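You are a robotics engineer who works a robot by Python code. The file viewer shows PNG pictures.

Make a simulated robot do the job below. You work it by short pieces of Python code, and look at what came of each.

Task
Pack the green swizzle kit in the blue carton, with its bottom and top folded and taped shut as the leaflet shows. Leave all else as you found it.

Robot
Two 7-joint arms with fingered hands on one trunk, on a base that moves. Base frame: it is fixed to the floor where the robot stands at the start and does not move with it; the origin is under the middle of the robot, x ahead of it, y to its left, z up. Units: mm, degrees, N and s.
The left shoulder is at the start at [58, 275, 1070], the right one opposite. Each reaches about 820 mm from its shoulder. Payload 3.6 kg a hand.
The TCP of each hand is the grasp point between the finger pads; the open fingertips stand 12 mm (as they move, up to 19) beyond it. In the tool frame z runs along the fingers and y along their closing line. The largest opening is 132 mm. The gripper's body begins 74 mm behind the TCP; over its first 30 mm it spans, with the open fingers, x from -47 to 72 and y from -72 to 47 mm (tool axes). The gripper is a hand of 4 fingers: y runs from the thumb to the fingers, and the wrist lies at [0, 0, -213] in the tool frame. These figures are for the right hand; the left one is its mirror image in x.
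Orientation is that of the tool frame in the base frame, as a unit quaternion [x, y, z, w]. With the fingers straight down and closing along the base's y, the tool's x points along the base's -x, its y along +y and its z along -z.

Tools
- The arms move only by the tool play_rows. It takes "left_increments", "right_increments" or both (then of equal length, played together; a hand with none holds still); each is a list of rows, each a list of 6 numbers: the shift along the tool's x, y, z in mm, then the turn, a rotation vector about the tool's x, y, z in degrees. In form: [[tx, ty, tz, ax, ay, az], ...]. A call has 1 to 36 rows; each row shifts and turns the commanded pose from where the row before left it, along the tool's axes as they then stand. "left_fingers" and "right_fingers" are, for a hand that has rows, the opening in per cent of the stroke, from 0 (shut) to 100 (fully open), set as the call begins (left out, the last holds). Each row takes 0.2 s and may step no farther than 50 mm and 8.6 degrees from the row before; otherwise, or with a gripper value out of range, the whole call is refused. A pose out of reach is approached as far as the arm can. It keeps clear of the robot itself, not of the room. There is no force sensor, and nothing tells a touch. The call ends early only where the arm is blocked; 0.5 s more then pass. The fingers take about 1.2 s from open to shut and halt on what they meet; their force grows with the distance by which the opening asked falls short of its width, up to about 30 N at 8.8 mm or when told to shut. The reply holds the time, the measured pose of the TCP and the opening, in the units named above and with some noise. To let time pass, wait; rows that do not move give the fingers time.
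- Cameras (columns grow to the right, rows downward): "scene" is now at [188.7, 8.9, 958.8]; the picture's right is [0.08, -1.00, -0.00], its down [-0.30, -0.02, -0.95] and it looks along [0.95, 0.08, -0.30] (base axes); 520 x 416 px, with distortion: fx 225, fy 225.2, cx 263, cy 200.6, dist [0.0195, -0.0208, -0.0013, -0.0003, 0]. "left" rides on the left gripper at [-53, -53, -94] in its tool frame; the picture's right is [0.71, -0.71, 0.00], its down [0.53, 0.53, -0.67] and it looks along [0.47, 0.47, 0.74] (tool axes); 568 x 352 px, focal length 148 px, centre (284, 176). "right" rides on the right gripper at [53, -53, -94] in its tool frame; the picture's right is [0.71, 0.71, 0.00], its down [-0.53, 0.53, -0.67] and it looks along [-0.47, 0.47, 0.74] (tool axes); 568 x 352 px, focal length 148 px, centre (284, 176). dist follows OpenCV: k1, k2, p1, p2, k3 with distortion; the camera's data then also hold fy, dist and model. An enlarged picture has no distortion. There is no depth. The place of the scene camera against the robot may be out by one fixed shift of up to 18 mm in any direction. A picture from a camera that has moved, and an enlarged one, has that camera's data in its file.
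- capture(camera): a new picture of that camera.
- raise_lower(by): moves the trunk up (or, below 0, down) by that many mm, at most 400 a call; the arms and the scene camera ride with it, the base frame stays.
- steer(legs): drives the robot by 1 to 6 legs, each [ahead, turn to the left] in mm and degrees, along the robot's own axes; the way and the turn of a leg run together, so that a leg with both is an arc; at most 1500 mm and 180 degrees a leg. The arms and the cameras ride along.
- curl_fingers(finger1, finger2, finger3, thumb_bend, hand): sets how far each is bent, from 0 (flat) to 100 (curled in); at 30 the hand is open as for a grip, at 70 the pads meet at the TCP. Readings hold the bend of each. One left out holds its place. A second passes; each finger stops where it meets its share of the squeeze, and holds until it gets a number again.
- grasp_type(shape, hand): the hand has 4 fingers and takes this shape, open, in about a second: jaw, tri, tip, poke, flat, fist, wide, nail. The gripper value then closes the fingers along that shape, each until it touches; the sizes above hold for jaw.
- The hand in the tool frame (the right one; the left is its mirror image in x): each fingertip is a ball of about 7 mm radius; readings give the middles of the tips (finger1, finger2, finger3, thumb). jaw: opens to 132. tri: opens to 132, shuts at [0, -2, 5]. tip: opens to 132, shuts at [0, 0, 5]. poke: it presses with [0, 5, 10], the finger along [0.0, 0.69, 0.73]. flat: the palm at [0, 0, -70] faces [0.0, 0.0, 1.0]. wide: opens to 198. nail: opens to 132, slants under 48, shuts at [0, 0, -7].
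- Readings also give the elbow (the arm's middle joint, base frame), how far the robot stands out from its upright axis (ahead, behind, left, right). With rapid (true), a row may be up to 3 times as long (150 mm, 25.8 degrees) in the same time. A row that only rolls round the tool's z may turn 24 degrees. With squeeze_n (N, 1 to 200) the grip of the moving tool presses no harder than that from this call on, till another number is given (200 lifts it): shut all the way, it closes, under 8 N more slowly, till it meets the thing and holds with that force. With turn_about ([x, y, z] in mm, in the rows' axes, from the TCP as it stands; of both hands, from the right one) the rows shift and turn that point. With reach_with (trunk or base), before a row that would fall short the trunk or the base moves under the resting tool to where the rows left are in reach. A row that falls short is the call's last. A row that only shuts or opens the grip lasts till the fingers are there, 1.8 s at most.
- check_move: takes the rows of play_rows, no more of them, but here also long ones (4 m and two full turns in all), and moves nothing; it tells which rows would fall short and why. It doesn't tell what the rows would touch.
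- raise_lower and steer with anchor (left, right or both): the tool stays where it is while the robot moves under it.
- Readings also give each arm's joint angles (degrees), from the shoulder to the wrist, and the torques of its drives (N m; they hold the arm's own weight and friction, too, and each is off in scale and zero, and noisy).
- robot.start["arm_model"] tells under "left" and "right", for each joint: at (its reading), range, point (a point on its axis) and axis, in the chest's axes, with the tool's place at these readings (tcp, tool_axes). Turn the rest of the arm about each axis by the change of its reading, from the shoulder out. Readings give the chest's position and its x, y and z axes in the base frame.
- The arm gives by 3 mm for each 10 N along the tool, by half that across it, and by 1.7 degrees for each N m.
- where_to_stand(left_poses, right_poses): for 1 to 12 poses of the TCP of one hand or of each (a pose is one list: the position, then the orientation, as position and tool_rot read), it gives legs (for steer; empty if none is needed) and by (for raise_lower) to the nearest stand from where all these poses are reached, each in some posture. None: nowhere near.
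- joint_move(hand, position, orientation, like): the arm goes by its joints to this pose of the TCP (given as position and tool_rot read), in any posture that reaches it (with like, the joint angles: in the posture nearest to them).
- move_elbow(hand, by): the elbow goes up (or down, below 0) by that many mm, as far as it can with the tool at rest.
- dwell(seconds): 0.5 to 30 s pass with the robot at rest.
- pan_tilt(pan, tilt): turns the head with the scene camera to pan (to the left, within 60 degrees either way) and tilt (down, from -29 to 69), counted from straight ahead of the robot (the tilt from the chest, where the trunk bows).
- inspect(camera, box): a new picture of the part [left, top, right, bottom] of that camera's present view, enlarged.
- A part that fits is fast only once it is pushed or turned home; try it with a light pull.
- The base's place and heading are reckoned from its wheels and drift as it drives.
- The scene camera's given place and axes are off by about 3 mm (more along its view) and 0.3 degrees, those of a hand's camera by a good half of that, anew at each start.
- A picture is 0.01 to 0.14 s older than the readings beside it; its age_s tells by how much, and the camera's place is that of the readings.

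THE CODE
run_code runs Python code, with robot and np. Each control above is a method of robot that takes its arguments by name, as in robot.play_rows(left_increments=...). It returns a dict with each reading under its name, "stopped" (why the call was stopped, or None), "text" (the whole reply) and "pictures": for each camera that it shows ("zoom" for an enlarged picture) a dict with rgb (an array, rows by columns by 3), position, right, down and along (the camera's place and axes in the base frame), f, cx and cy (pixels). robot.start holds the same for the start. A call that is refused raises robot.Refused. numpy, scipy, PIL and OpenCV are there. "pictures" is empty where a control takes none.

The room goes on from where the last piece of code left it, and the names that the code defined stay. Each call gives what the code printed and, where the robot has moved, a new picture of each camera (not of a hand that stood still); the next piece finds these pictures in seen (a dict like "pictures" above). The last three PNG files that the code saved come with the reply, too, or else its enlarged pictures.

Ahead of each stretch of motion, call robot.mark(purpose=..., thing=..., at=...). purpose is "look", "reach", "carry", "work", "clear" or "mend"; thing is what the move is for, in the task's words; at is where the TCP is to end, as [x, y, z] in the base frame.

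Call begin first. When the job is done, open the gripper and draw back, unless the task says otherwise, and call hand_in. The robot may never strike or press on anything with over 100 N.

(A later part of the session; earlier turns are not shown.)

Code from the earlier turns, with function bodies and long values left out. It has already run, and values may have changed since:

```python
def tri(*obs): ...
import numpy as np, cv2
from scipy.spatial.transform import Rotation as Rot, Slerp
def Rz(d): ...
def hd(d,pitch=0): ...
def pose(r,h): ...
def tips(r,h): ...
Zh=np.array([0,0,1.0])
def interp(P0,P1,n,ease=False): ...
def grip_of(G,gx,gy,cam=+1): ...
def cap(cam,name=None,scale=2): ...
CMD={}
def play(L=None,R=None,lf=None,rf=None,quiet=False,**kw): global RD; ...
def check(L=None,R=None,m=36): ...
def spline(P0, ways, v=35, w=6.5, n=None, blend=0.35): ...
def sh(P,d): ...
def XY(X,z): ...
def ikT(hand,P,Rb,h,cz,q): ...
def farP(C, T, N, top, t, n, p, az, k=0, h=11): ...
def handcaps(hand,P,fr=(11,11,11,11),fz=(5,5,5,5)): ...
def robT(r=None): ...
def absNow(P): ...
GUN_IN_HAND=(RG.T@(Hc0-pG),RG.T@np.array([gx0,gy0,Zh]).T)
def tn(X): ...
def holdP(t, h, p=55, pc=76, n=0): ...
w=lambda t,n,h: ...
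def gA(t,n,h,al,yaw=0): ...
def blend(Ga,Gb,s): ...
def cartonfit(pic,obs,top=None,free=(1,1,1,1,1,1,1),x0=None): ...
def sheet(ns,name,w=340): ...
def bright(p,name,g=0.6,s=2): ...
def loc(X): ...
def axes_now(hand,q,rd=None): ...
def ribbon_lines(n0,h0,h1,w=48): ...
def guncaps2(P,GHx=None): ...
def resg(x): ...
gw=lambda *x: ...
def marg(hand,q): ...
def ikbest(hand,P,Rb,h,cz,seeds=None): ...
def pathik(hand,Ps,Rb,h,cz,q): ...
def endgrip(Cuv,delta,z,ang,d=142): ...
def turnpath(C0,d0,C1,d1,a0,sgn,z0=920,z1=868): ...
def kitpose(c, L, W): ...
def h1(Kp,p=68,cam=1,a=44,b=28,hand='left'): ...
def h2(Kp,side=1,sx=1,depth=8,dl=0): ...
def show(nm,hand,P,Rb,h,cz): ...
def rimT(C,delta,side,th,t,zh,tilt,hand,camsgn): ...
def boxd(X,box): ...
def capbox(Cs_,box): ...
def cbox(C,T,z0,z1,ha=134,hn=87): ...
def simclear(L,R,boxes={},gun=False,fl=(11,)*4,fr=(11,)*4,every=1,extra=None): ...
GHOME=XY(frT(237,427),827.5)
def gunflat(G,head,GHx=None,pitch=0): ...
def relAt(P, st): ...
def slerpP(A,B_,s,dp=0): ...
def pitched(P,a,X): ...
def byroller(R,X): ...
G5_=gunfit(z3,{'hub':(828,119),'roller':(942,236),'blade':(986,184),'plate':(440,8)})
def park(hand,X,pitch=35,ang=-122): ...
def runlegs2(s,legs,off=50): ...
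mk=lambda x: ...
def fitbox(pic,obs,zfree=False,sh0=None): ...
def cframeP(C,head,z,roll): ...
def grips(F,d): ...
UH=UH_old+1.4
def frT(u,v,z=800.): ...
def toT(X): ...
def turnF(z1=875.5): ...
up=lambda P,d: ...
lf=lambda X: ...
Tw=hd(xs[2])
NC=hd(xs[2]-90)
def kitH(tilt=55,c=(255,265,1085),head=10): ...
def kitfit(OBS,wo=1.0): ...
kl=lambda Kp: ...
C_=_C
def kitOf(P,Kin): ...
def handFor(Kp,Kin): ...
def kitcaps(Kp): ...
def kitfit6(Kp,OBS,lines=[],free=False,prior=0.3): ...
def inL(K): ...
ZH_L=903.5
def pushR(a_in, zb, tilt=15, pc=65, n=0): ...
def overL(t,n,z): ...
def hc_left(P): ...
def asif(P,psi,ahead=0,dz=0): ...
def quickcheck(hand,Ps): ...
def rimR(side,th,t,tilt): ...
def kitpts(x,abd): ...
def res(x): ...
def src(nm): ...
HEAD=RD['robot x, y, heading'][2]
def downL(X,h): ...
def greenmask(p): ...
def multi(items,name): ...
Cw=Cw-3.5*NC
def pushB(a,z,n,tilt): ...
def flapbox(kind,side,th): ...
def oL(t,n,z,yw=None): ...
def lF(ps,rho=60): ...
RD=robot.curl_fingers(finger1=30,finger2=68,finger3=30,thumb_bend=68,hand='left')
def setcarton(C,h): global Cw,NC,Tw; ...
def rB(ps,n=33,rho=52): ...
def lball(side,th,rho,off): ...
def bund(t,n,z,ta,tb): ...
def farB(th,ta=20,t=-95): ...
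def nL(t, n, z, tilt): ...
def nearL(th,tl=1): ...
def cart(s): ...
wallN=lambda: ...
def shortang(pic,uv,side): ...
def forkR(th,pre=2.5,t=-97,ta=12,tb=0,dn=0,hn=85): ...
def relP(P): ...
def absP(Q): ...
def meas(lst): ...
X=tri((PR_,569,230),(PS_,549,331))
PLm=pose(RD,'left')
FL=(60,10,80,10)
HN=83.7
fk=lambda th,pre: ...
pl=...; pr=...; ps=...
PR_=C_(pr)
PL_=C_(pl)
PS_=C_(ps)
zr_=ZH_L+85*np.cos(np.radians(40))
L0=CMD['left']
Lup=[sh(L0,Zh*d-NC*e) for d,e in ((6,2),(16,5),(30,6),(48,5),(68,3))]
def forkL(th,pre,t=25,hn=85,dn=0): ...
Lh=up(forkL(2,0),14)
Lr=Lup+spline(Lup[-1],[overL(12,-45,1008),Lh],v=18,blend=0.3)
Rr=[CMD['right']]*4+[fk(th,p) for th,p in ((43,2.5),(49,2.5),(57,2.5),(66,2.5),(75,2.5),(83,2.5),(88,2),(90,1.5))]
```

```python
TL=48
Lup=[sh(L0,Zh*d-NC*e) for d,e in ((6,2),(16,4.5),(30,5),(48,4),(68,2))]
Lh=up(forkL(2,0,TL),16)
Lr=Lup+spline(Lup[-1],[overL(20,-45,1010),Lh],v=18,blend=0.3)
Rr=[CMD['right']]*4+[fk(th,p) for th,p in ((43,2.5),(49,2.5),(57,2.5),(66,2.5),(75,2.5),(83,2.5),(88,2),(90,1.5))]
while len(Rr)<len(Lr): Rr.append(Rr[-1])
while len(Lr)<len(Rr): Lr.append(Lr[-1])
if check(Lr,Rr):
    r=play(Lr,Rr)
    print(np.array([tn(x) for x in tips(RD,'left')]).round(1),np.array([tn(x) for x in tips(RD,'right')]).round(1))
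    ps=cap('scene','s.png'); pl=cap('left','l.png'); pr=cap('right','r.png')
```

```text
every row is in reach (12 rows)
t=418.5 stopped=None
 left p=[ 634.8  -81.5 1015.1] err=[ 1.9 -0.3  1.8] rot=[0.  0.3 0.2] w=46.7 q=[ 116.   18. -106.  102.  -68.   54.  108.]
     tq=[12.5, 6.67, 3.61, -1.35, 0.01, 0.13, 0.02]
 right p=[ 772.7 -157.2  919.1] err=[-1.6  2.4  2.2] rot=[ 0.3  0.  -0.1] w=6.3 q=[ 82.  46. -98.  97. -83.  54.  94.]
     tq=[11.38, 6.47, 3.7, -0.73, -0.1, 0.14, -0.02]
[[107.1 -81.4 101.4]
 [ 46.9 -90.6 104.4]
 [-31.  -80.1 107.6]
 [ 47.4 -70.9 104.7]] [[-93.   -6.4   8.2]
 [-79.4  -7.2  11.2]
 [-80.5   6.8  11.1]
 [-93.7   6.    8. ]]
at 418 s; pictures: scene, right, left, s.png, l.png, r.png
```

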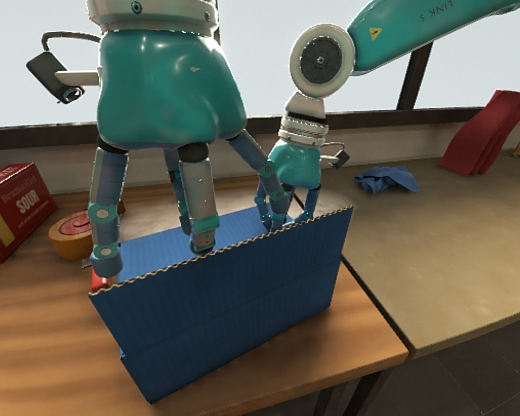

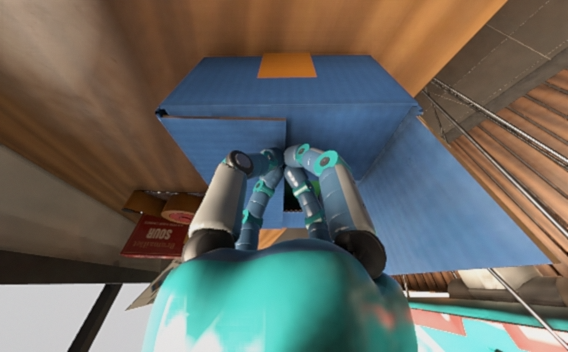

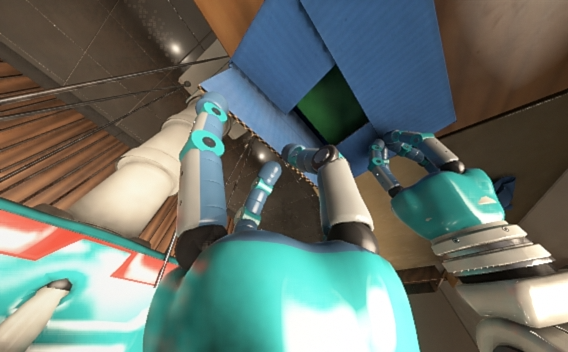

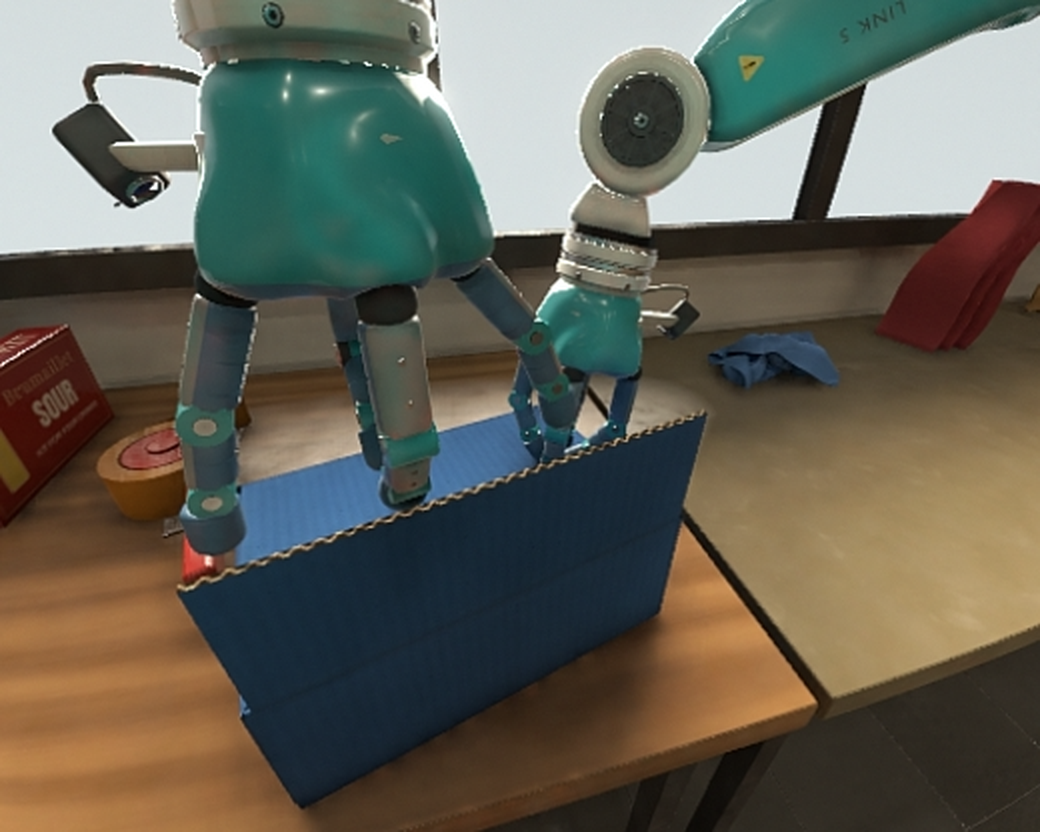

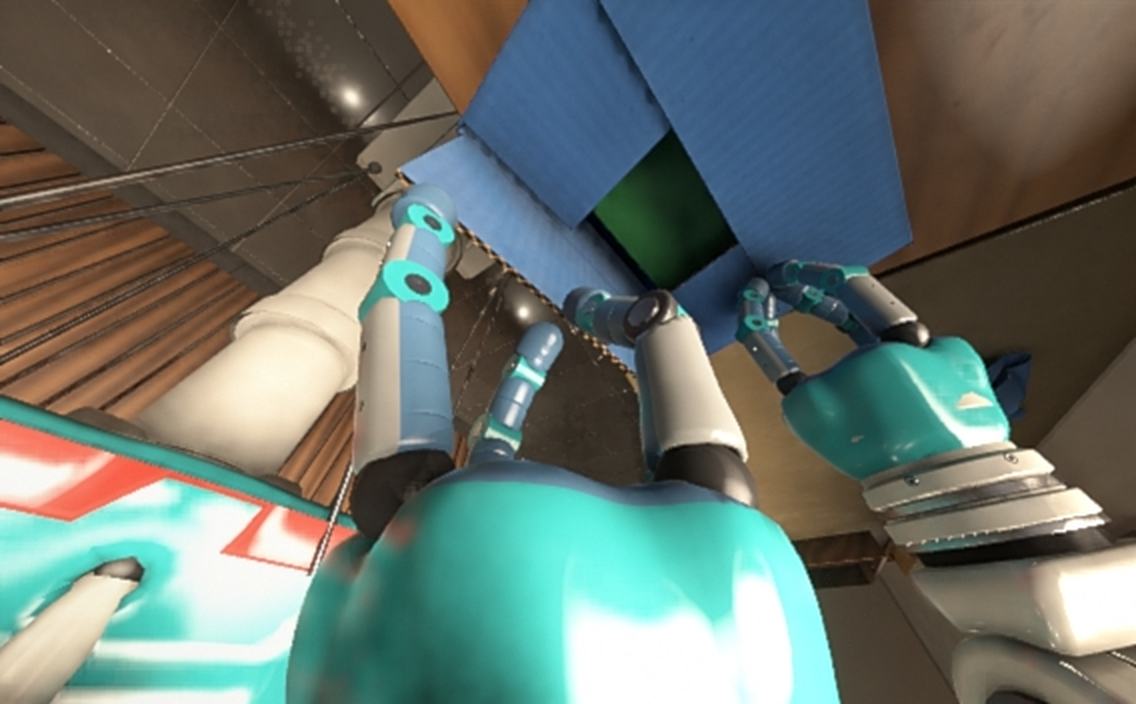

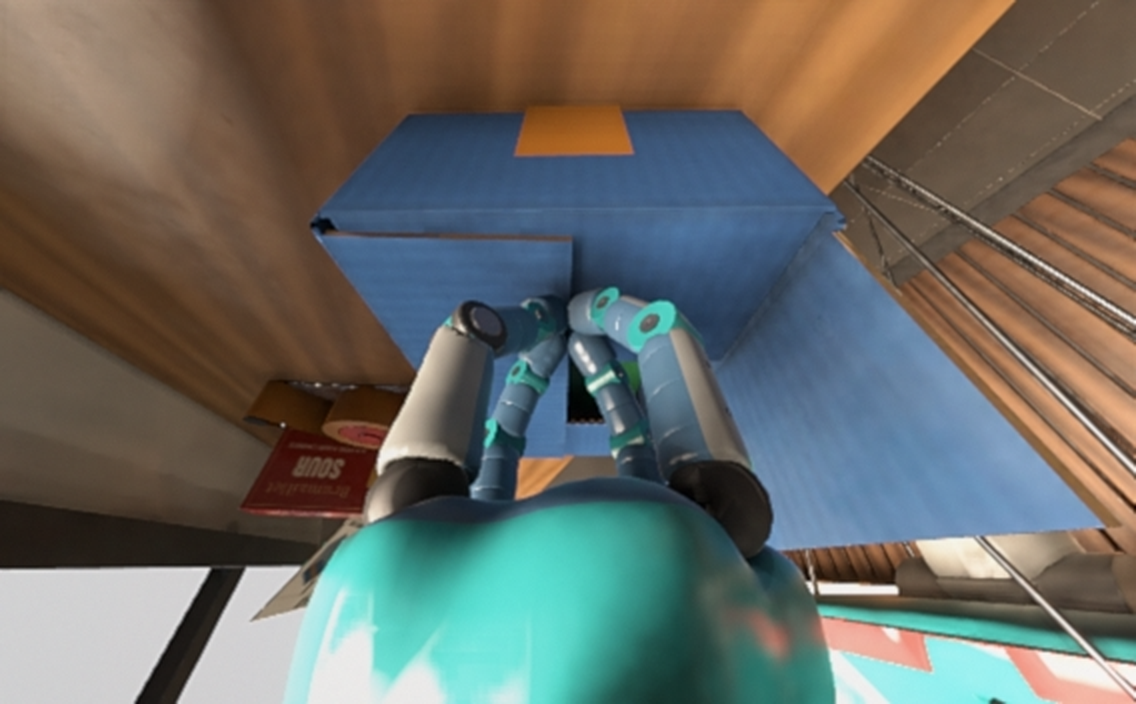

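```python
PR_=C_(pr); PL_=C_(pl); PS_=C_(ps)
m=meas([('near rim left L',PL_,(401,175),988),('near rim L',PL_,(530,291),988),('near rim L',PL_,(636,386),988),('near hinge left L',PL_,(462,130),903.5),('far flap rim L',PL_,(602,3),906),('far flap rim L',PL_,(737,240),906),('far hinge right L',PL_,(912,243),906),('far hinge L',PL_,(868,3),906),('far flap corner R',PR_,(572,239),906),('far hinge R',PR_,(318,232),905),('near hinge R',PR_,(840,231),904),('near rim R',PR_,(1112,527),988),('far rim left R',PR_,(565,456),906)])
X=tri((PL_,401,175),(PS_,179,588)); print('near rim left',tn(X[0]),X[1])
X=tri((PR_,572,239),(PL_,800,343)); 
print(np.array([tn(x) for x in tips(RD,'left')]).round(1))
```

```text
near rim left L        table [ 27.5 313.8] tn [126.5 -89.3]
near rim L             table [ 37.7 252.1] tn [ 64.1 -92.8]
near rim L             table [ 52.1 165.4] tn [-23.7 -97.7]
near hinge left L      table [ 30.5 318. ] tn [130.  -85.5]
far flap rim L         table [117.4 316.8] tn [109.9  -1. ]
far flap rim L         table [145.1 173.8] tn [-35.8  -5.1]
far hinge right L      table [246.  107.2] tn [-122.7   78.9]
far hinge L            table [217.1 253.3] tn [26.2 82.5]
far flap corner R      table [170.3  85.1] tn [-127.8    0.1]
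far hinge R            table [251.6 101.9] tn [-129.1   83.2]
near hinge R           table [85.4 63.8] tn [-130.1  -87.4]
near rim R             table [90.6 61.9] tn [-133.   -82.7]
far rim left R         table [121.8 318.4] tn [110.4   3.7]
near rim left [125.4 -87.2  87.2] [0.2, 0.2]
[[107.1 -81.4 101.4]
 [ 46.9 -90.6 104.4]
 [-31.  -80.1 107.6]
 [ 47.4 -70.9 104.7]]
at 418 s; pictures: none, as the robot has not moved
```

```python
fl_=lambda th,pre: forkL(th,pre,TL,hn=87,dn=-1)
Lr=[up(fl_(-2,0),15),up(fl_(-2,0),12),up(fl_(-2,0),7),up(fl_(-2,0),2),fl_(-2,1.5),fl_(0,2.5)]+[fl_(th,2.5) for th in (6,13,21,29,37,45)]
Pr1=bund(-90,27,913.5,12,16)
Rr=[sh(P,Zh*d) for P,d in zip(interp(CMD['right'],Pr1,5,True),(0.5,1.5,1.5,1,0))]; Rr+=[Rr[-1]]*(len(Lr)-len(Rr))
print([capbox(handcaps('right',Pr1,(10,)*4),flapbox('l',-1,th))[0] for th in (30,45,60,70,80,90)])
simclear(Lr+[fl_(th,2) for th in (60,75,90)],Rr,{},fl=(91,7,92,7),fr=(10,)*4)
if check(Lr,Rr):
    robot.mark(purpose='work',thing='near long top flap of the blue carton',at=[float(v) for v in fl_(90,2)[0].round()])
    r=play(Lr,Rr,lf=0)
    print(np.array([tn(x) for x in tips(RD,'left')]).round(1),np.array([tn(x) for x in tips(RD,'right')]).round(1))
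    ps=cap('scene','s.png'); pl=cap('left','l.png'); pr=cap('right','r.png')
```

```text
[38, 18, 7, 7, 8, 12]
   ik left ((0,), 0)
   margin left ((40,), 14)
   left-body ((61, 'wrist', 'head'), 4)
   ik right ((0,), 0)
   margin right ((39,), 4)
   right-body ((243, 'fore', 'chest'), 4)
   L-R ((15, 'f3', 'f2p'), 12)
   q end [ 87.  17. -94.  84. -92.  68.  98.] [ 79.  34. -91.  69. -68.  75.  77.]
every row is in reach (12 rows)
t=421.4 stopped=None
 left p=[680.6 -55.  974.3] err=[ 1.7 -0.6  4.4] rot=[-0.1 -0.2 -0. ] w=0.0 q=[ 109.   17. -109.   92.  -70.   54.   99.]
     tq=[10.02, 4.66, 0.56, -0.11, 0.08, 0.31, 0.12]
 right p=[ 797.6 -144.6  920.1] err=[-0.9  0.9  1.9] rot=[ 0.1 -0.  -0.1] w=7.4 q=[ 81.  34. -94.  69. -65.  74.  77.]
     tq=[12.34, 5.02, 3.5, -1.17, -0.14, -0.25, 0.0]
[[135.8 -28.   72.8]
 [ 46.6 -32.8  64.2]
 [-43.4 -27.9  73.2]
 [ 46.5 -26.   65.5]] [[-94.8  20.1  11.3]
 [-81.1  20.1  14.2]
 [-82.2  33.5  10.3]
 [-95.2  33.6   7. ]]
at 421 s; pictures: scene, right, left, s.png, l.png, r.png
```

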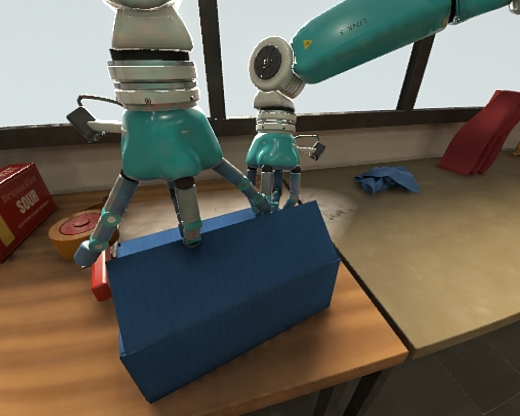

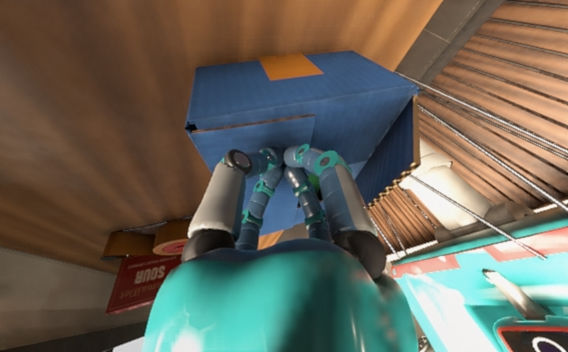

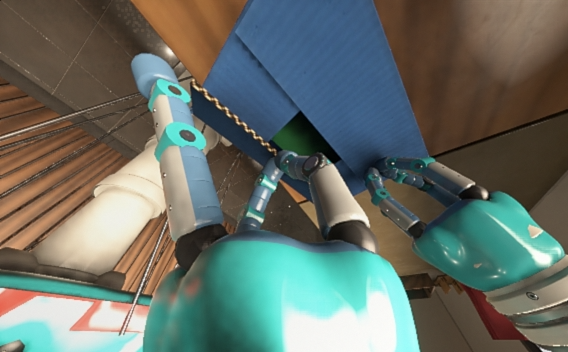

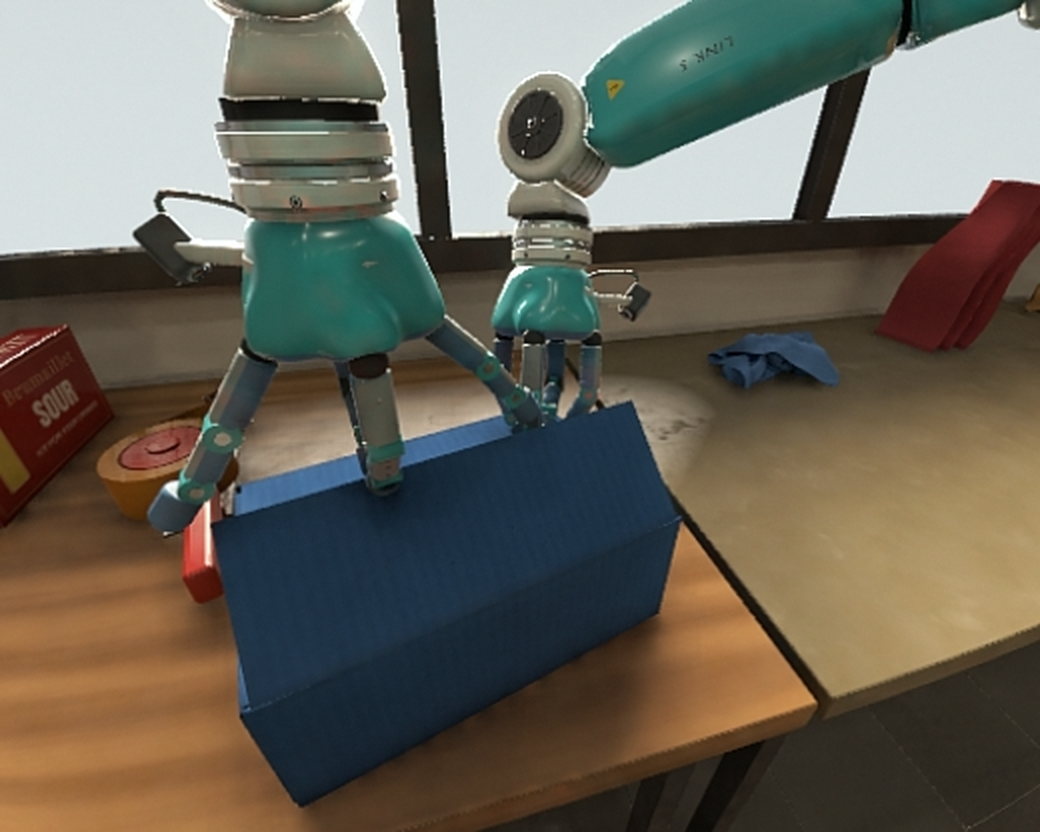

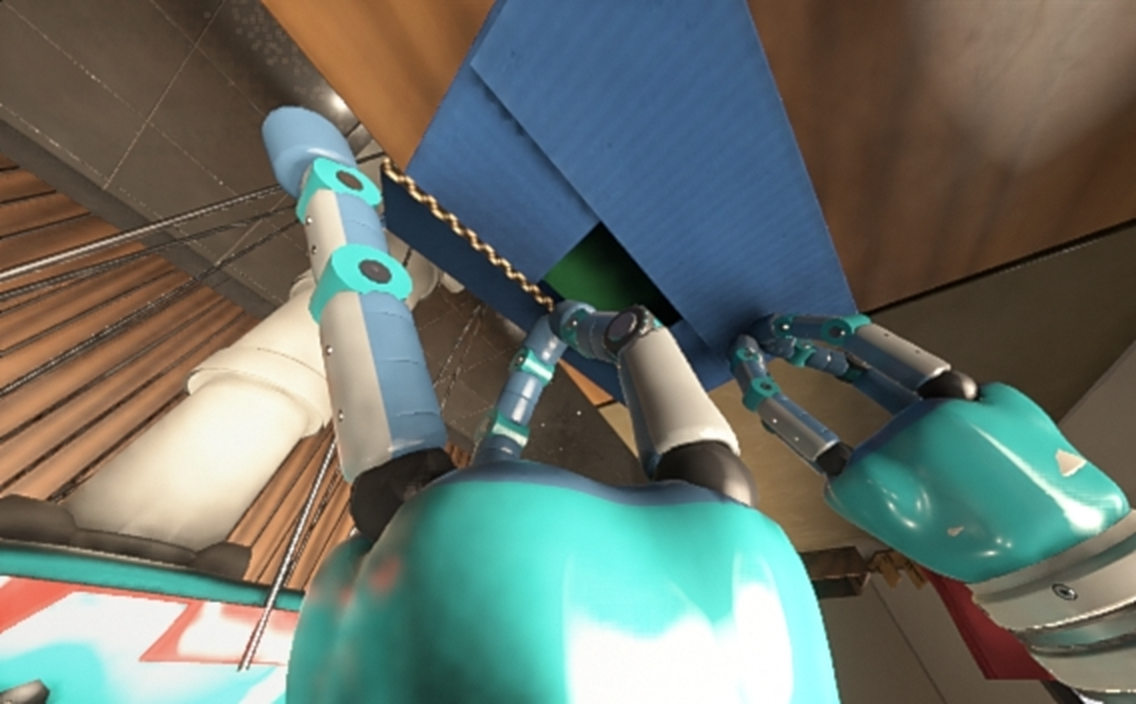

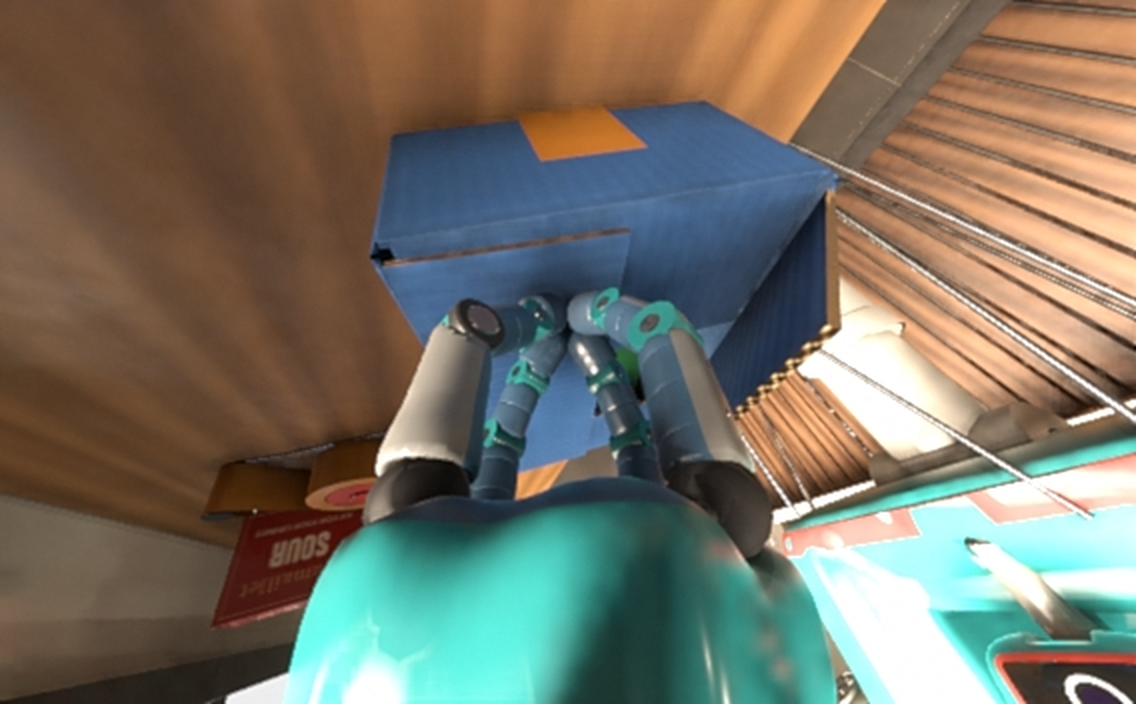

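```python
fl2=lambda th,pre,dn: forkL(th,pre,TL,hn=87,dn=dn)
Lr=[fl2(*a) for a in ((53,2.5,-2),(62,2.5,-3.5),(71,2.5,-5),(79,2.5,-6),(86,2.5,-7),(90,3,-7),(92,3,-7))]
r=play(Lr,None)
print(np.array([tn(x) for x in tips(RD,'left')]).round(1),np.array([tn(x) for x in tips(RD,'right')]).round(1))
ps=cap('scene','s.png'); pl=cap('left','l.png'); pr=cap('right','r.png')
```

```text
t=423.3 stopped=None
 left p=[699.3 -44.5 915.7] err=[4.6 0.6 4.4] rot=[ 0.2 -0.6  0.2] w=0.0 q=[ 102.   13. -113.   84.  -74.   51.   96.]
     tq=[10.89, 3.58, 1.88, 2.05, 0.96, 0.22, 0.1]
[[134.1  -6.9  12.9]
 [ 45.5  -6.3   7.9]
 [-41.7  -5.9  14. ]
 [ 46.7  -2.    5. ]] [[-94.5  20.   12.2]
 [-80.8  20.1  15.1]
 [-81.9  33.4  11.2]
 [-95.   33.5   7.9]]
at 423 s; pictures: scene, left, s.png, l.png, r.png
```

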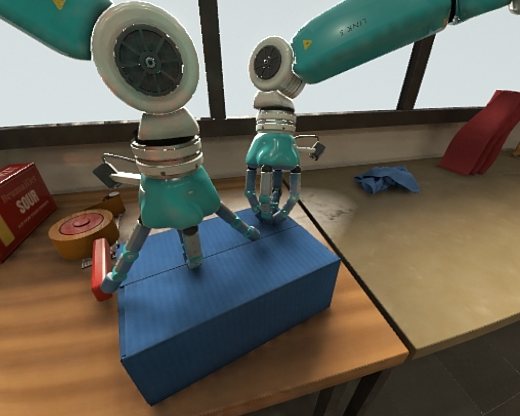

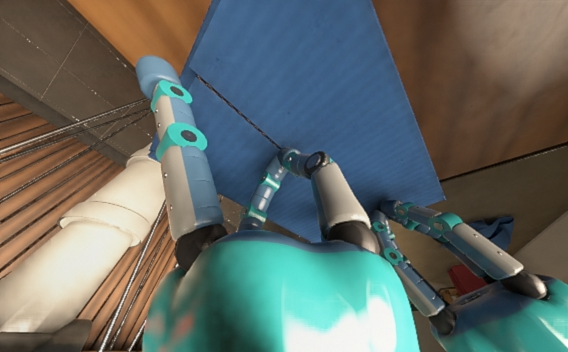

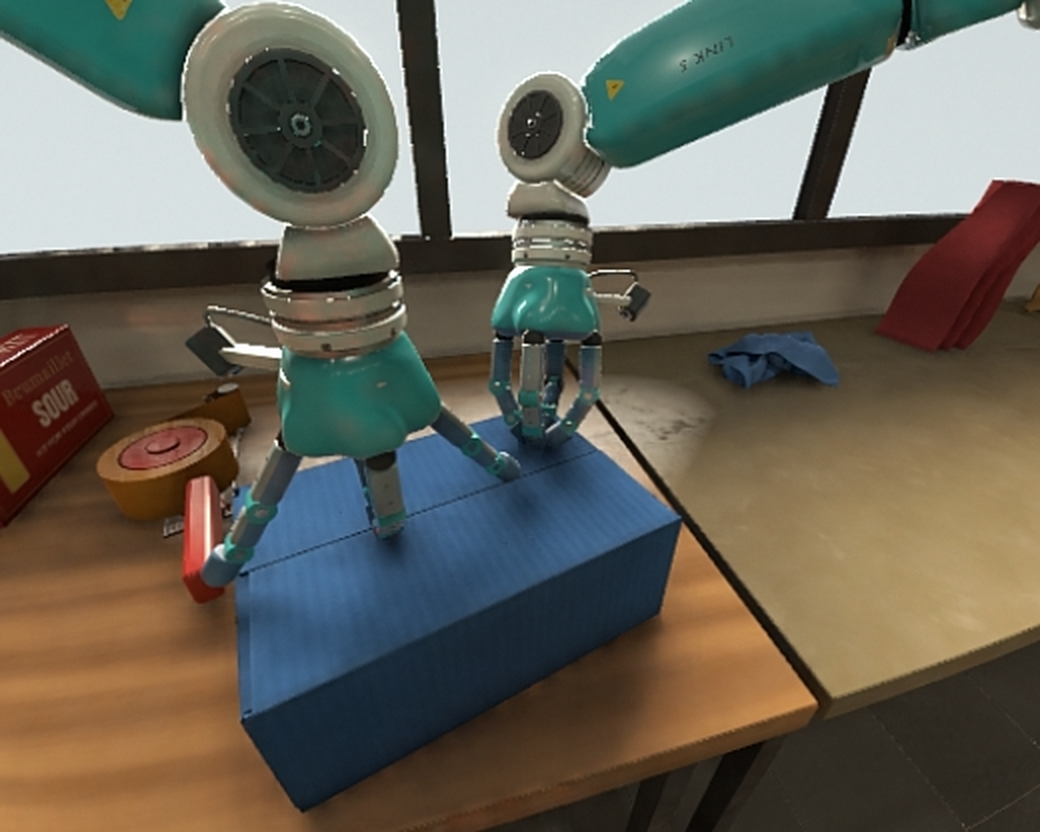

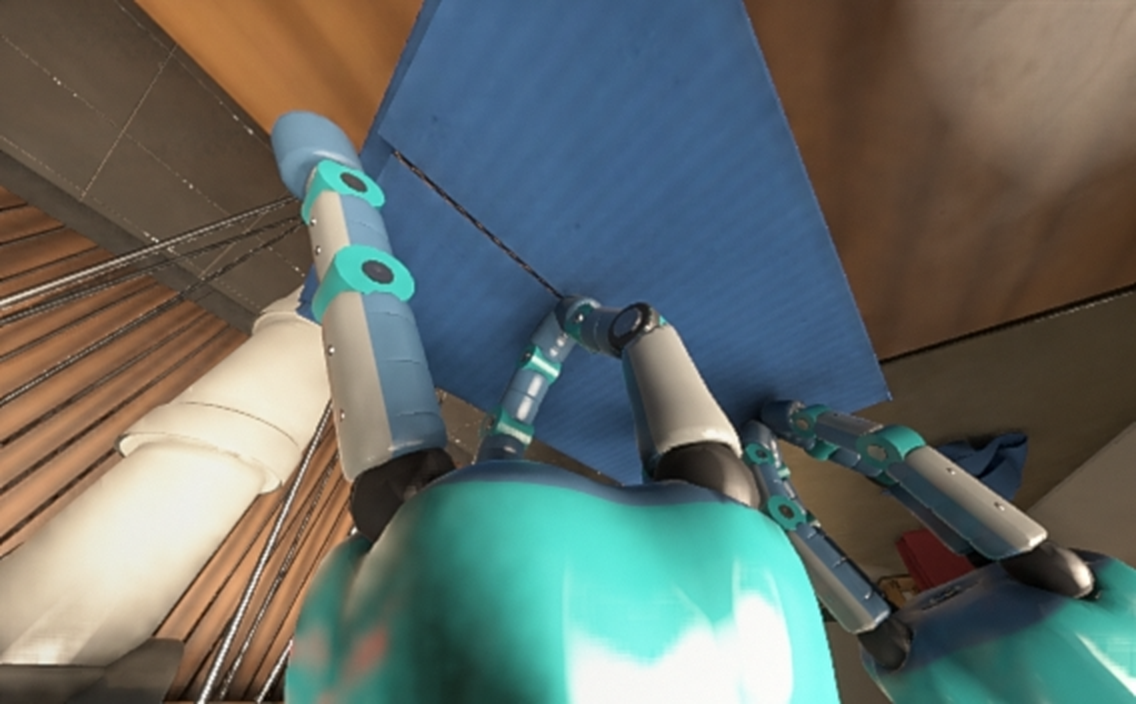

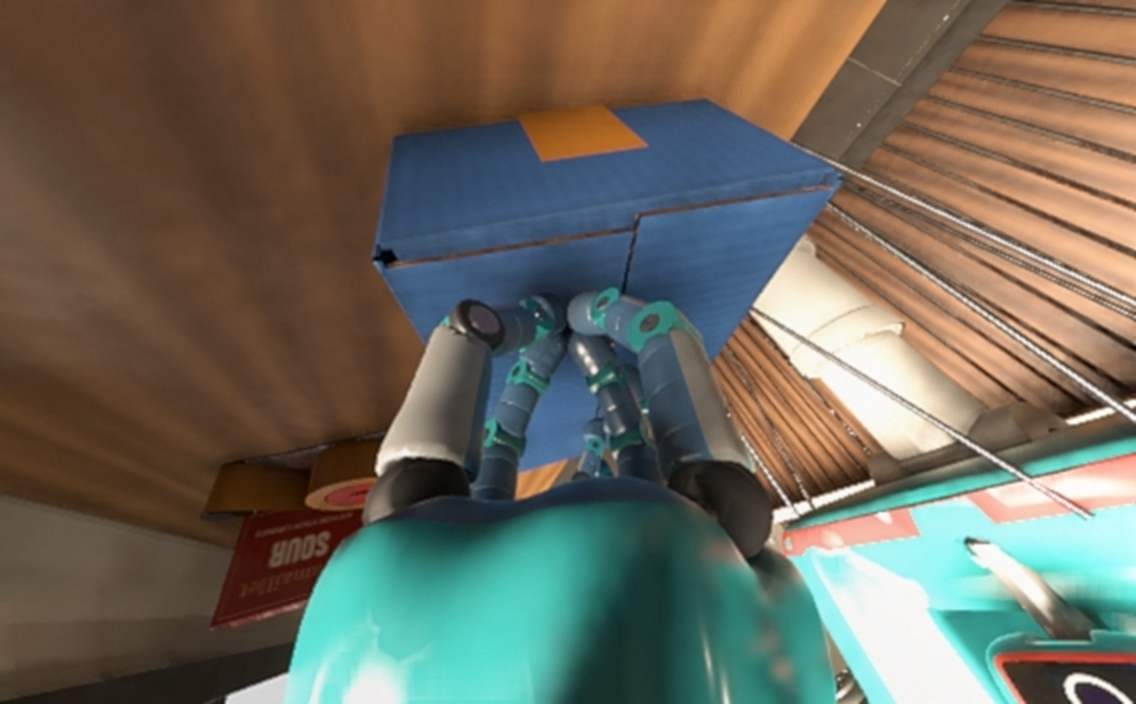

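```python
PR_=C_(pr); PL_=C_(pl); PS_=C_(ps)
for nm,ob in (('far-right corner',((PR_,380,264),(PL_,891,398))),('near-right corner',((PR_,838,186),(PS_,682,518))),('seam right near flap',((PR_,639,217),(PS_,596,451))),('seam right far flap',((PR_,633,231),(PS_,590,450))),('seam left near',((PL_,394,152),(PS_,246,573)))):
    X=tri(*ob); print(nm,(tn(X[0])+[0,0,905]).round(1),X[1])
m=meas([('far flap left corner L',PL_,(379,134),906),('near flap left corner L',PL_,(394,152),906),('left end edge L',PL_,(420,10),902),('left end edge L',PL_,(362,150),902),('near hinge L',PL_,(440,390),906),('near hinge L',PL_,(630,482),906),('far hinge L',PL_,(744,3),906),
 ('right end edge R',PR_,(390,243),902),('right end edge R',PR_,(825,170),902),('far flap corner R',PR_,(633,231),906),('near flap corner R',PR_,(639,217),906),('bot far R',PR_,(392,137),799),('bot near R',PR_,(705,100),799)])
x=fitbox(ps,[((132,-86.5,799),(302,809)),((-132,-86.5,799),(658,615)),((131,-86.5,903),(243,717)),((-131,-86.5,904),(683,519))],zfree=True)
src('ikT'); src('pathik'); src('relAt'); src('stA')
```

```text
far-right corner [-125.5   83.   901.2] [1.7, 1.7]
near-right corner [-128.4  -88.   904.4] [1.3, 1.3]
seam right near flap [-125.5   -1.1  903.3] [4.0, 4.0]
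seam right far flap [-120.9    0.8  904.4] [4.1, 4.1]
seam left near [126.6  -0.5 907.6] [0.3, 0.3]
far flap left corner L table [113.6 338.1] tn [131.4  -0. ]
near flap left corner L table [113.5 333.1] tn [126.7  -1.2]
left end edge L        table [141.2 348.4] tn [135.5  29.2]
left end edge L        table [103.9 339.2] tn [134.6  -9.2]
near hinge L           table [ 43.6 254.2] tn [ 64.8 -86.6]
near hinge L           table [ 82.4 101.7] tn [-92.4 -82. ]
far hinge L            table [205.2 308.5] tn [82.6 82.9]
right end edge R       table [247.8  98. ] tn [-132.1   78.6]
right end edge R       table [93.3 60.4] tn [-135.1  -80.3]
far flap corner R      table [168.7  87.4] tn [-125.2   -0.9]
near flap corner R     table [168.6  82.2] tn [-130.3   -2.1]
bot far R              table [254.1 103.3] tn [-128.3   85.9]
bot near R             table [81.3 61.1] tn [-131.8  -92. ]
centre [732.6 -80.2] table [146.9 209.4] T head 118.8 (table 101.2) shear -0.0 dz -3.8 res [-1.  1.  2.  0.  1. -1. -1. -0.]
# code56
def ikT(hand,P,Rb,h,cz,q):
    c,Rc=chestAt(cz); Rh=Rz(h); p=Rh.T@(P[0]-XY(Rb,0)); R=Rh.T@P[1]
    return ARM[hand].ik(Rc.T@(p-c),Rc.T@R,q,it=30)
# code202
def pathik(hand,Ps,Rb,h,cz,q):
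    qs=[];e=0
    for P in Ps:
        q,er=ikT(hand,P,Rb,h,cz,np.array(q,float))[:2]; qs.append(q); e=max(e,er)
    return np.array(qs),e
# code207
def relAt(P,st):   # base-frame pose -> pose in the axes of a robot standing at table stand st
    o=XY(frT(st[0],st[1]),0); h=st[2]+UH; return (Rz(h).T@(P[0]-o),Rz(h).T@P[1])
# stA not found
at 423 s; pictures: none, as the robot has not moved
```

```python
setcarton(Cw+0.7*Tw-0.9*NC,102.4+UH); TOP=906.
gxh=hd(32.7); Ggrip=grip_of(XY(GHOME,832)+16*gxh,gxh,np.cross(Zh,gxh),1)
def asAt(P,st,cz): Q=absNow(relAt(P,st)); return (Q[0]+(RD['chest position'][2]-cz)*Zh,Q[1])
def lastline(hand,Ps):
    rows=[]; P=CMD[hand]
    for Q in Ps:
        rows.append(list(P[1].T@(Q[0]-P[0]))+list(np.degrees(Rot.from_matrix(P[1].T@Q[1]).as_rotvec()))); P=Q
    return robot.check_move(**{hand+'_increments':[[float(v) for v in r_] for r_ in rows]})['text'][:330].replace('\n',' | ')
for st,cz in (((-281,500,-21),1230),((-281,500,-14),1230),((-281,500,-7),1230),((-281,520,-14),1230),((-281,540,-21),1230),((-281,560,-26),1230),((-282,480,7),1230)):
    o=frT(st[0],st[1],0); q,e=ikT('right',Ggrip,o[:2],st[2]+UH,cz,np.array([80,30,-90,70,-70,60,0.]))[:2]
    print(st,relAt(Ggrip,st)[0].round(),'e%d'%e,q.round())
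    Pq=asAt(Ggrip,st,cz); print('    ',lastline('right',[up(CMD['right'],120),(Pq[0]+150*Zh-200*hd(HEAD+90),CMD['right'][1]),(Pq[0]+150*Zh-200*hd(HEAD+90),Pq[1]),up(Pq,100),Pq]))
```

```text
(-281, 500, -21) [535. 123. 832.] e70 [  81.  -12.  -93.   26.  -82.   68. -117.]
     right hand would fall short: row 3, 4, 5 (row 3: joint 3, 7 at its end (1 is at the shoulder); short by 1.0 mm and 39.0 degrees; no clear posture reaches the last pose from here; it does with the base 300.0 mm ahead and 0.0 to the left and the trunk moved by -150.0; with reach_with the robot looks for a place from which the rows
(-281, 500, -14) [546.  57. 832.] e40 [  79.  -17.  -91.    4.  -81.   71. -128.]
     right hand would fall short: row 3, 4, 5 (row 3: joint 3, 7 at its end (1 is at the shoulder); short by 2.0 mm and 41.0 degrees; the last pose is in reach with the trunk moved by -200.0 mm; with reach_with the robot looks for a place from which the rows are in reach) | right fingertips at the last pose, as now bent (base frame): [
(-281, 500, -7) [549. -10. 832.] e9 [  78.   -3.  -91.   23.  -85.   69. -117.]
     right hand would fall short: row 3, 4, 5 (row 3: joint 3, 7 at its end (1 is at the shoulder); short by 2.0 mm and 43.0 degrees; the last pose is in reach with the trunk moved by -50.0 mm; with reach_with the robot looks for a place from which the rows are in reach) | right fingertips at the last pose, as now bent (base frame): [[
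(-281, 520, -14) [551.  38. 832.] e33 [  79.  -15.  -91.    4.  -81.   71. -130.]
     right hand would fall short: row 3, 4, 5 (row 3: joint 3, 7 at its end (1 is at the shoulder); short by 1.0 mm and 40.0 degrees; the last pose is in reach with the trunk moved by -150.0 mm; with reach_with the robot looks for a place from which the rows are in reach) | right fingertips at the last pose, as now bent (base frame): [
(-281, 540, -21) [550.  86. 832.] e60 [  80.  -11.  -93.   21.  -82.   69. -124.]
     right hand would fall short: row 3, 4, 5 (row 3: joint 3, 7 at its end (1 is at the shoulder); short by 1.0 mm and 36.0 degrees; no clear posture reaches the last pose from here; it does with the base 200.0 mm ahead and 0.0 to the left; with reach_with the robot looks for a place from which the rows are in reach) | right fingertip
(-281, 560, -26) [549. 115. 832.] e76 [  81.  -10.  -93.   26.  -82.   68. -122.]
     right hand would fall short: row 3, 4, 5 (row 3: joint 3, 7 at its end (1 is at the shoulder); short by 1.0 mm and 33.0 degrees; no clear posture reaches the last pose from here; it does with the base 300.0 mm ahead and 0.0 to the left; with reach_with the robot looks for a place from which the rows are in reach) | right fingertip
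(-282, 480, 7) [ 534. -123.  832.] e0 [ 76.  23. -93.  57. -89.  65. -93.]
     every row is in reach | right fingertips at the last pose, as now bent (base frame): [[856.0, -103.0, 842.0], [862.0, -116.0, 842.0], [849.0, -122.0, 842.0], [843.0, -109.0, 842.0]]
at 423 s; pictures: scene
```

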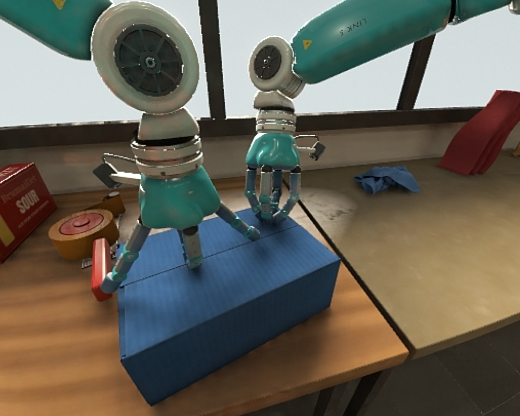

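```python
GH=blend(GUN_IN_HAND,G5_,0.6)
def tapekeys():
    return [gA(-165,0,-20,-10),gA(-158,0,-54,-25),gA(-133,0,-54,-25),gA(-133,0,-10,-25),gA(-122,0,10,-5),gA(-92,0,9,9),gA(-10,0,9,14),gA(44,0,9,25),gA(108,0,9,44),gA(143,0,0,55),gA(152,0,-20,56),gA(140,0,-45,56),gA(155,0,-45,33),gA(145,0,-45,32),gA(185,0,-20,35)]
LK=[holdP(98,78),holdP(98,4),farP(Cw,Tw,NC,TOP,52,70,50,45,h=1.5)]
print('q right used before? seeds'); 
res_=[]
for v,h,cz in [(500,-21,1303),(500,-17,1303),(500,-25,1303),(480,-21,1303),(520,-21,1303),(520,-25,1303),(500,-21,1270),(500,-21,1335),(480,-17,1303),(460,-17,1303),(460,-13,1303)]:
    o=frT(-281,v,0); best=None
    for seed in ([20,30,-20,90,-60,60,-90],[40,40,-50,100,-20,60,-60],[10,20,0,90,60,-60,-90],[30,50,-60,100,40,60,-150]):
        qs,e=pathik('right',tapekeys(),o[:2],h+UH,cz,seed); sc=(round(e),-min(marg('right',q) for q in qs))
        if best is None or sc<best[0]: best=(sc,qs)
    ql,el=pathik('left',LK,o[:2],h+UH,cz,[60,20,-60,50,-80,70,20])
    qs=best[1]
    print((v,h,cz),'R e%d m%d j2min %d j4 %d..%d'%(best[0][0],-best[0][1],qs[:,1].min(),qs[:,3].min(),qs[:,3].max()),'| L e%d j2 %s j4 %s'%(el,ql[:,1].round(),ql[:,3].round()))
print(qs.round())
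```

```text
q right used before? seeds
(500, -21, 1303) R e0 m15 j2min 1 j4 58..128 | L e0 j2 [15. 12.  5.] j4 [95. 87. 28.]
(500, -17, 1303) R e0 m12 j2min 3 j4 64..131 | L e14 j2 [12.  9. -8.] j4 [90. 82.  4.]
(500, -25, 1303) R e0 m18 j2min 0 j4 50..125 | L e0 j2 [18. 14. 14.] j4 [99. 91. 44.]
(480, -21, 1303) R e0 m16 j2min -1 j4 63..127 | L e0 j2 [18. 14. 11.] j4 [99. 91. 39.]
(520, -21, 1303) R e0 m15 j2min 5 j4 51..128 | L e7 j2 [13.  9. -6.] j4 [90. 82.  5.]
(520, -25, 1303) R e0 m18 j2min 3 j4 42..125 | L e0 j2 [16. 12.  9.] j4 [95. 87. 34.]
(500, -21, 1270) R e0 m11 j2min 1 j4 65..132 | L e0 j2 [16. 12. 10.] j4 [97. 91. 40.]
(500, -21, 1335) R e0 m19 j2min 1 j4 49..124 | L e10 j2 [14. 11. -6.] j4 [92. 82.  4.]
(480, -17, 1303) R e0 m13 j2min 0 j4 69..130 | L e0 j2 [15. 11. -2.] j4 [94. 86. 15.]
(460, -17, 1303) R e0 m14 j2min -3 j4 74..129 | L e0 j2 [18. 14.  7.] j4 [99. 91. 33.]
(460, -13, 1303) R e0 m11 j2min -2 j4 78..132 | L e7 j2 [15. 11. -6.] j4 [94. 86.  9.]
[[  23.   70.  -43.   98.   73.   12. -128.]
 [  34.   68.  -64.   79.   56.   29.  -91.]
 [  28.   67.  -56.   84.   56.   24.  -96.]
 [  26.   70.  -49.   91.   56.   18.  -95.]
 [   9.   54.  -16.  112.   40.  -14. -115.]
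 [   8.   44.  -20.  125.   12.  -29. -110.]
 [  10.   33.  -32.  133.   -9.  -43. -108.]
 [  15.   24.  -50.  133.  -29.  -56. -110.]
 [  21.    8.  -71.  118.  -51.  -69. -117.]
 [  23.   -1.  -80.  104.  -59.  -73. -117.]
 [  23.   -2.  -82.   98.  -61.  -73. -114.]
 [  22.   -0.  -82.   96.  -63.  -70. -109.]
 [  20.    8.  -74.  113.  -54.  -67. -100.]
 [  21.   11.  -73.  115.  -53.  -66.  -99.]
 [  23.    2.  -76.  111.  -54.  -72. -104.]]
at 423 s; pictures: none, as the robot has not moved
```

```python
stA=np.array([-284,483,7.]); stB=runlegs2(stA,[[0,-31]]); print('B',stB.round(1))
s0=robT()
from scipy.optimize import fsolve
f_=lambda x:(runlegs2(s0,[[-110,70],[x[0],0],[x[1],stA[2]-s0[2]-70]])-stA)[:2]
x=fsolve(f_,[250,50]); LEGS=[[-110,70],[float(x[0]),0],[float(x[1]),float(stA[2]-s0[2]-70)]]; print(LEGS,[runlegs2(s0,LEGS[:i]).round() for i in (1,2,3)])
PRc=absNow(relAt(up(Ggrip,215),stA)); PLc=absNow((np.array([440,190,1090.]),relAt(holdP(98,78),stB)[1]))
Lrel=[fl2(*a) for a in ((87,1,-7),(80,0,-6.5),(71,0,-5.5),(61,0,-4.5),(52,-0.5,-4),(45,-1.5,-4),(41,-4,-4))]
def farArc(th,rho): n,z=lball(1,th,rho,11.5); return bund(-90,n,z,12,16)
Rrel_=[farArc(*a) for a in ((88,59),(82,61),(73,64),(63,67),(54,70),(46,73),(40,76))]
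print([tn(P[0]).round() for P in Rrel_], tn(CMD['right'][0]).round())
La=up(Lrel[-1],32); Ra=up(Rrel_[-1],38)
Lr=Lrel+spline(Lrel[-1],[La,PLc],n=21,blend=0.25)
# right: roll about the vertical by about -170 degrees while it rises and shifts
def rollto(P0,P1,ss,sp,sgn):
    Rr_=P0[1].T@P1[1]; ang=np.degrees(np.arctan2(Rr_[1,0],Rr_[0,0]))
    if sgn*ang<0: ang+=sgn*360
    res=Rot.from_matrix((P0[1]@Rz(ang)).T@P1[1]).as_rotvec(); print('roll',ang)
    return [(p,Rot.from_rotvec(P1[1]@res*s).as_matrix()@P0[1]@Rz(ang*s)) for s,p in zip(ss,sp)]
n=23; sp=[P[0] for P in spline(Rrel_[-1],[Ra,(PRc[0],Ra[1])],n=n,blend=0.25)]
ss=np.cumsum([0.15,0.5]+[1]*(n-4)+[0.7,0.3]); ss/=ss[-1]
Rr=Rrel_+rollto(Rrel_[-1],PRc,ss,sp,-1)
print('end err',np.degrees(Rot.from_matrix(Rr[-1][1].T@PRc[1]).magnitude()),max(np.degrees(Rot.from_matrix(a[1].T@b[1]).magnitude()) for a,b in zip(Rr[:-1],Rr[1:])))
Lr+=[Lr[-1]]*(len(Rr)-len(Lr))
BC=cbox(Cw,Tw,799,966)
simclear(Lr[8:],Rr[8:],{'carton':BC},fl=(91,7,91,7),fr=(10,)*4); print(check(Lr,Rr),len(Rr))
```

```text
B [-280.   509.4  -24. ]
[[-110, 70], [323.5588131677325, 0], [-40.868361834252916, -62.54]] [array([-334.,  163.,   70.]), array([-221.,  466.,   70.]), array([-284.,  483.,    7.])]
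[array([-91.,  28.,  16.]), array([-91.,  28.,  22.]), array([-91.,  29.,  32.]), array([-91.,  32.,  43.]), array([-91.,  36.,  53.]), array([-91.,  42.,  61.]), array([-91.,  46.,  68.])] [-92.  30.  12.]
roll -177.55562323239693
end err 2.4903111253141676e-15 8.615082581077331
   ik left ((0,), 0)
   margin left ((19,), 18)
   left-body ((116, 'wrist', 'head'), 0)
   left-carton ((31, 'f1'), 0)
   ik right ((0,), 0)
   margin right ((36,), 0)
   right-body ((247, 'fore', 'chest'), 0)
   right-carton ((-2, 'f4'), 0)
   L-R ((40, 'f3', 'f2p'), 1)
   q end [  46.   62.  -33.  125. -103.   74.  146.] [ 96.  36. -92.  74. -75.  78. -89.]
every row is in reach (30 rows)
True 30
at 423 s; pictures: scene
```

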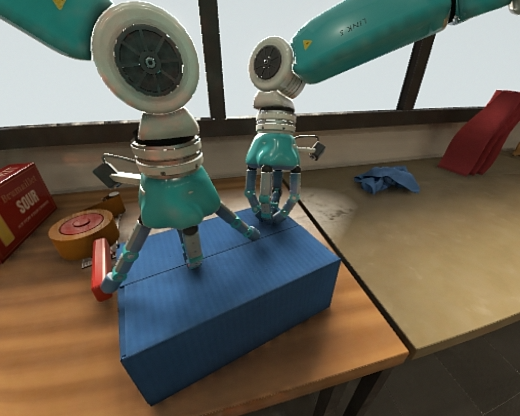

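```python
for a0,t0 in ((-80,85),(-100,80),(-120,78),(-60,88),(-140,75)):
    f_=lambda x:(runlegs2(s0,[[a0,t0],[x[0],0],[x[1],stA[2]-s0[2]-t0]])-stA)[:2]
    x=fsolve(f_,[250,50]); L_=[[a0,t0],[round(x[0]),0],[round(x[1]),round(stA[2]-s0[2]-t0,1)]]; print(L_,[runlegs2(s0,L_[:i]).round().tolist() for i in (1,2)])
oB=frT(stB[0],stB[1],0)
toB=lambda Q:(Rz(stB[2]+UH)@Q[0]+oB,Rz(stB[2]+UH)@Q[1])
Pc=toB((np.array([440,190,1145.]),relAt(holdP(98,78),stB)[1]))
chain=interp(Pc,holdP(98,78),5)+[holdP(98,4)]+interp(holdP(98,25),farP(Cw,Tw,NC,TOP,52,70,50,45,h=1.5),6)
ql,el=pathik('left',[Pc]+chain,oB[:2],stB[2]+UH,1299,[46,62,-33,125,-103,74,146]); print(el); print(ql.round()[[0,3,5,6,9,12]])
print([ (j['range']) for j in robot.start['arm_model']['left']['joints']] if 'joints' in robot.start['arm_model']['left'] else robot.start['arm_model']['left'].keys())
```

```text
[[-80, 85], [241, 0], [44, np.float64(-77.5)]] [[-291.0, 170.0, 85.0], [-268.0, 410.0, 85.0]]
[[-100, 80], [264, 0], [30, np.float64(-72.5)]] [[-312.0, 161.0, 80.0], [-264.0, 420.0, 80.0]]
[[-120, 78], [273, 0], [37, np.float64(-70.5)]] [[-329.0, 151.0, 78.0], [-271.0, 417.0, 78.0]]
[[-60, 88], [229, 0], [43, np.float64(-80.5)]] [[-273.0, 181.0, 88.0], [-264.0, 410.0, 88.0]]
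[[-140, 75], [288, 0], [34, np.float64(-67.5)]] [[-349.0, 142.0, 75.0], [-272.0, 420.0, 75.0]]
3.7765864436546257e-13
[[  47.   62.  -33.  124. -102.   74.  145.]
 [  44.   27.  -39.  113. -132.   85.  148.]
 [  46.   13.  -47.   97. -143.   77.  148.]
 [  41.   12.  -51.   89. -146.   67.  145.]
 [  56.   24.  -67.   76. -104.   43.   86.]
 [  63.   12.  -65.   38.  -73.   60.    4.]]
dict_keys(['at', 'range', 'point', 'axis', 'slides', 'tcp', 'tool_axes'])
at 423 s; pictures: none, as the robot has not moved
```

```python
n=24; sp=[P[0] for P in spline(Rrel_[-1],[Ra,(PRc[0],Ra[1])],n=n,blend=0.25)]
ss=np.cumsum([0.15,0.5]+[1]*(n-4)+[0.7,0.3]); ss/=ss[-1]
# rise early, so that the right tips are off the flap before they travel
sp=[p+Zh*d for p,d in zip(sp,np.interp(np.arange(n),[0,2,6,12,23],[4,14,16,6,0]))]
Rr=Rrel_+rollto(Rrel_[-1],PRc,ss,sp,-1)
Lr=Lrel+spline(Lrel[-1],[La,PLc],n=22,blend=0.25); Lr+=[Lr[-1]]*(len(Rr)-len(Lr))
print([capbox(handcaps('right',P,(10,)*4),flapbox('l',1,42))[0] for P in Rr[6:16]],[capbox(handcaps('left',P,(91,7,91,7),(-4,5,-4,5)),flapbox('l',-1,42))[0] for P in Lr[6:16]])
if check(Lr,Rr):
    robot.mark(purpose='clear',thing='long top flaps of the blue carton, creased',at=[float(v) for v in PRc[0].round()])
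    r=play(Lr[:10],Rr[:10])
    ps=cap('scene','s.png'); pl=cap('left','l.png'); pr=cap('right','r.png')
```

```text
roll -177.55562323239693
[-2, 3, 11, 19, 23, 28, 32, 37, 39, 42] [-2, 17, 29, 36, 39, 43, 48, 53, 58, 63]
every row is in reach (31 rows)
t=425.8 stopped=None
 left p=[ 673.7  -44.  1018. ] err=[ 2.1 -1.2  0.2] rot=[ 0.2  0.  -0.1] w=0.0 q=[ 112.   24. -106.   99.  -68.   54.  103.]
     tq=[13.66, 6.1, 3.64, -1.71, 0.04, 0.25, -0.02]
 right p=[ 812.7 -136.9 1000.1] err=[ 0.1 -0.3  0.2] rot=[-0.1 -0.   0.2] w=7.3 q=[ 88.  37. -90.  71. -64.  81.  66.]
     tq=[13.87, 5.87, 4.92, -1.29, 0.18, 0.14, 0.0]
at 426 s; pictures: scene, right, left, s.png, l.png, r.png
```

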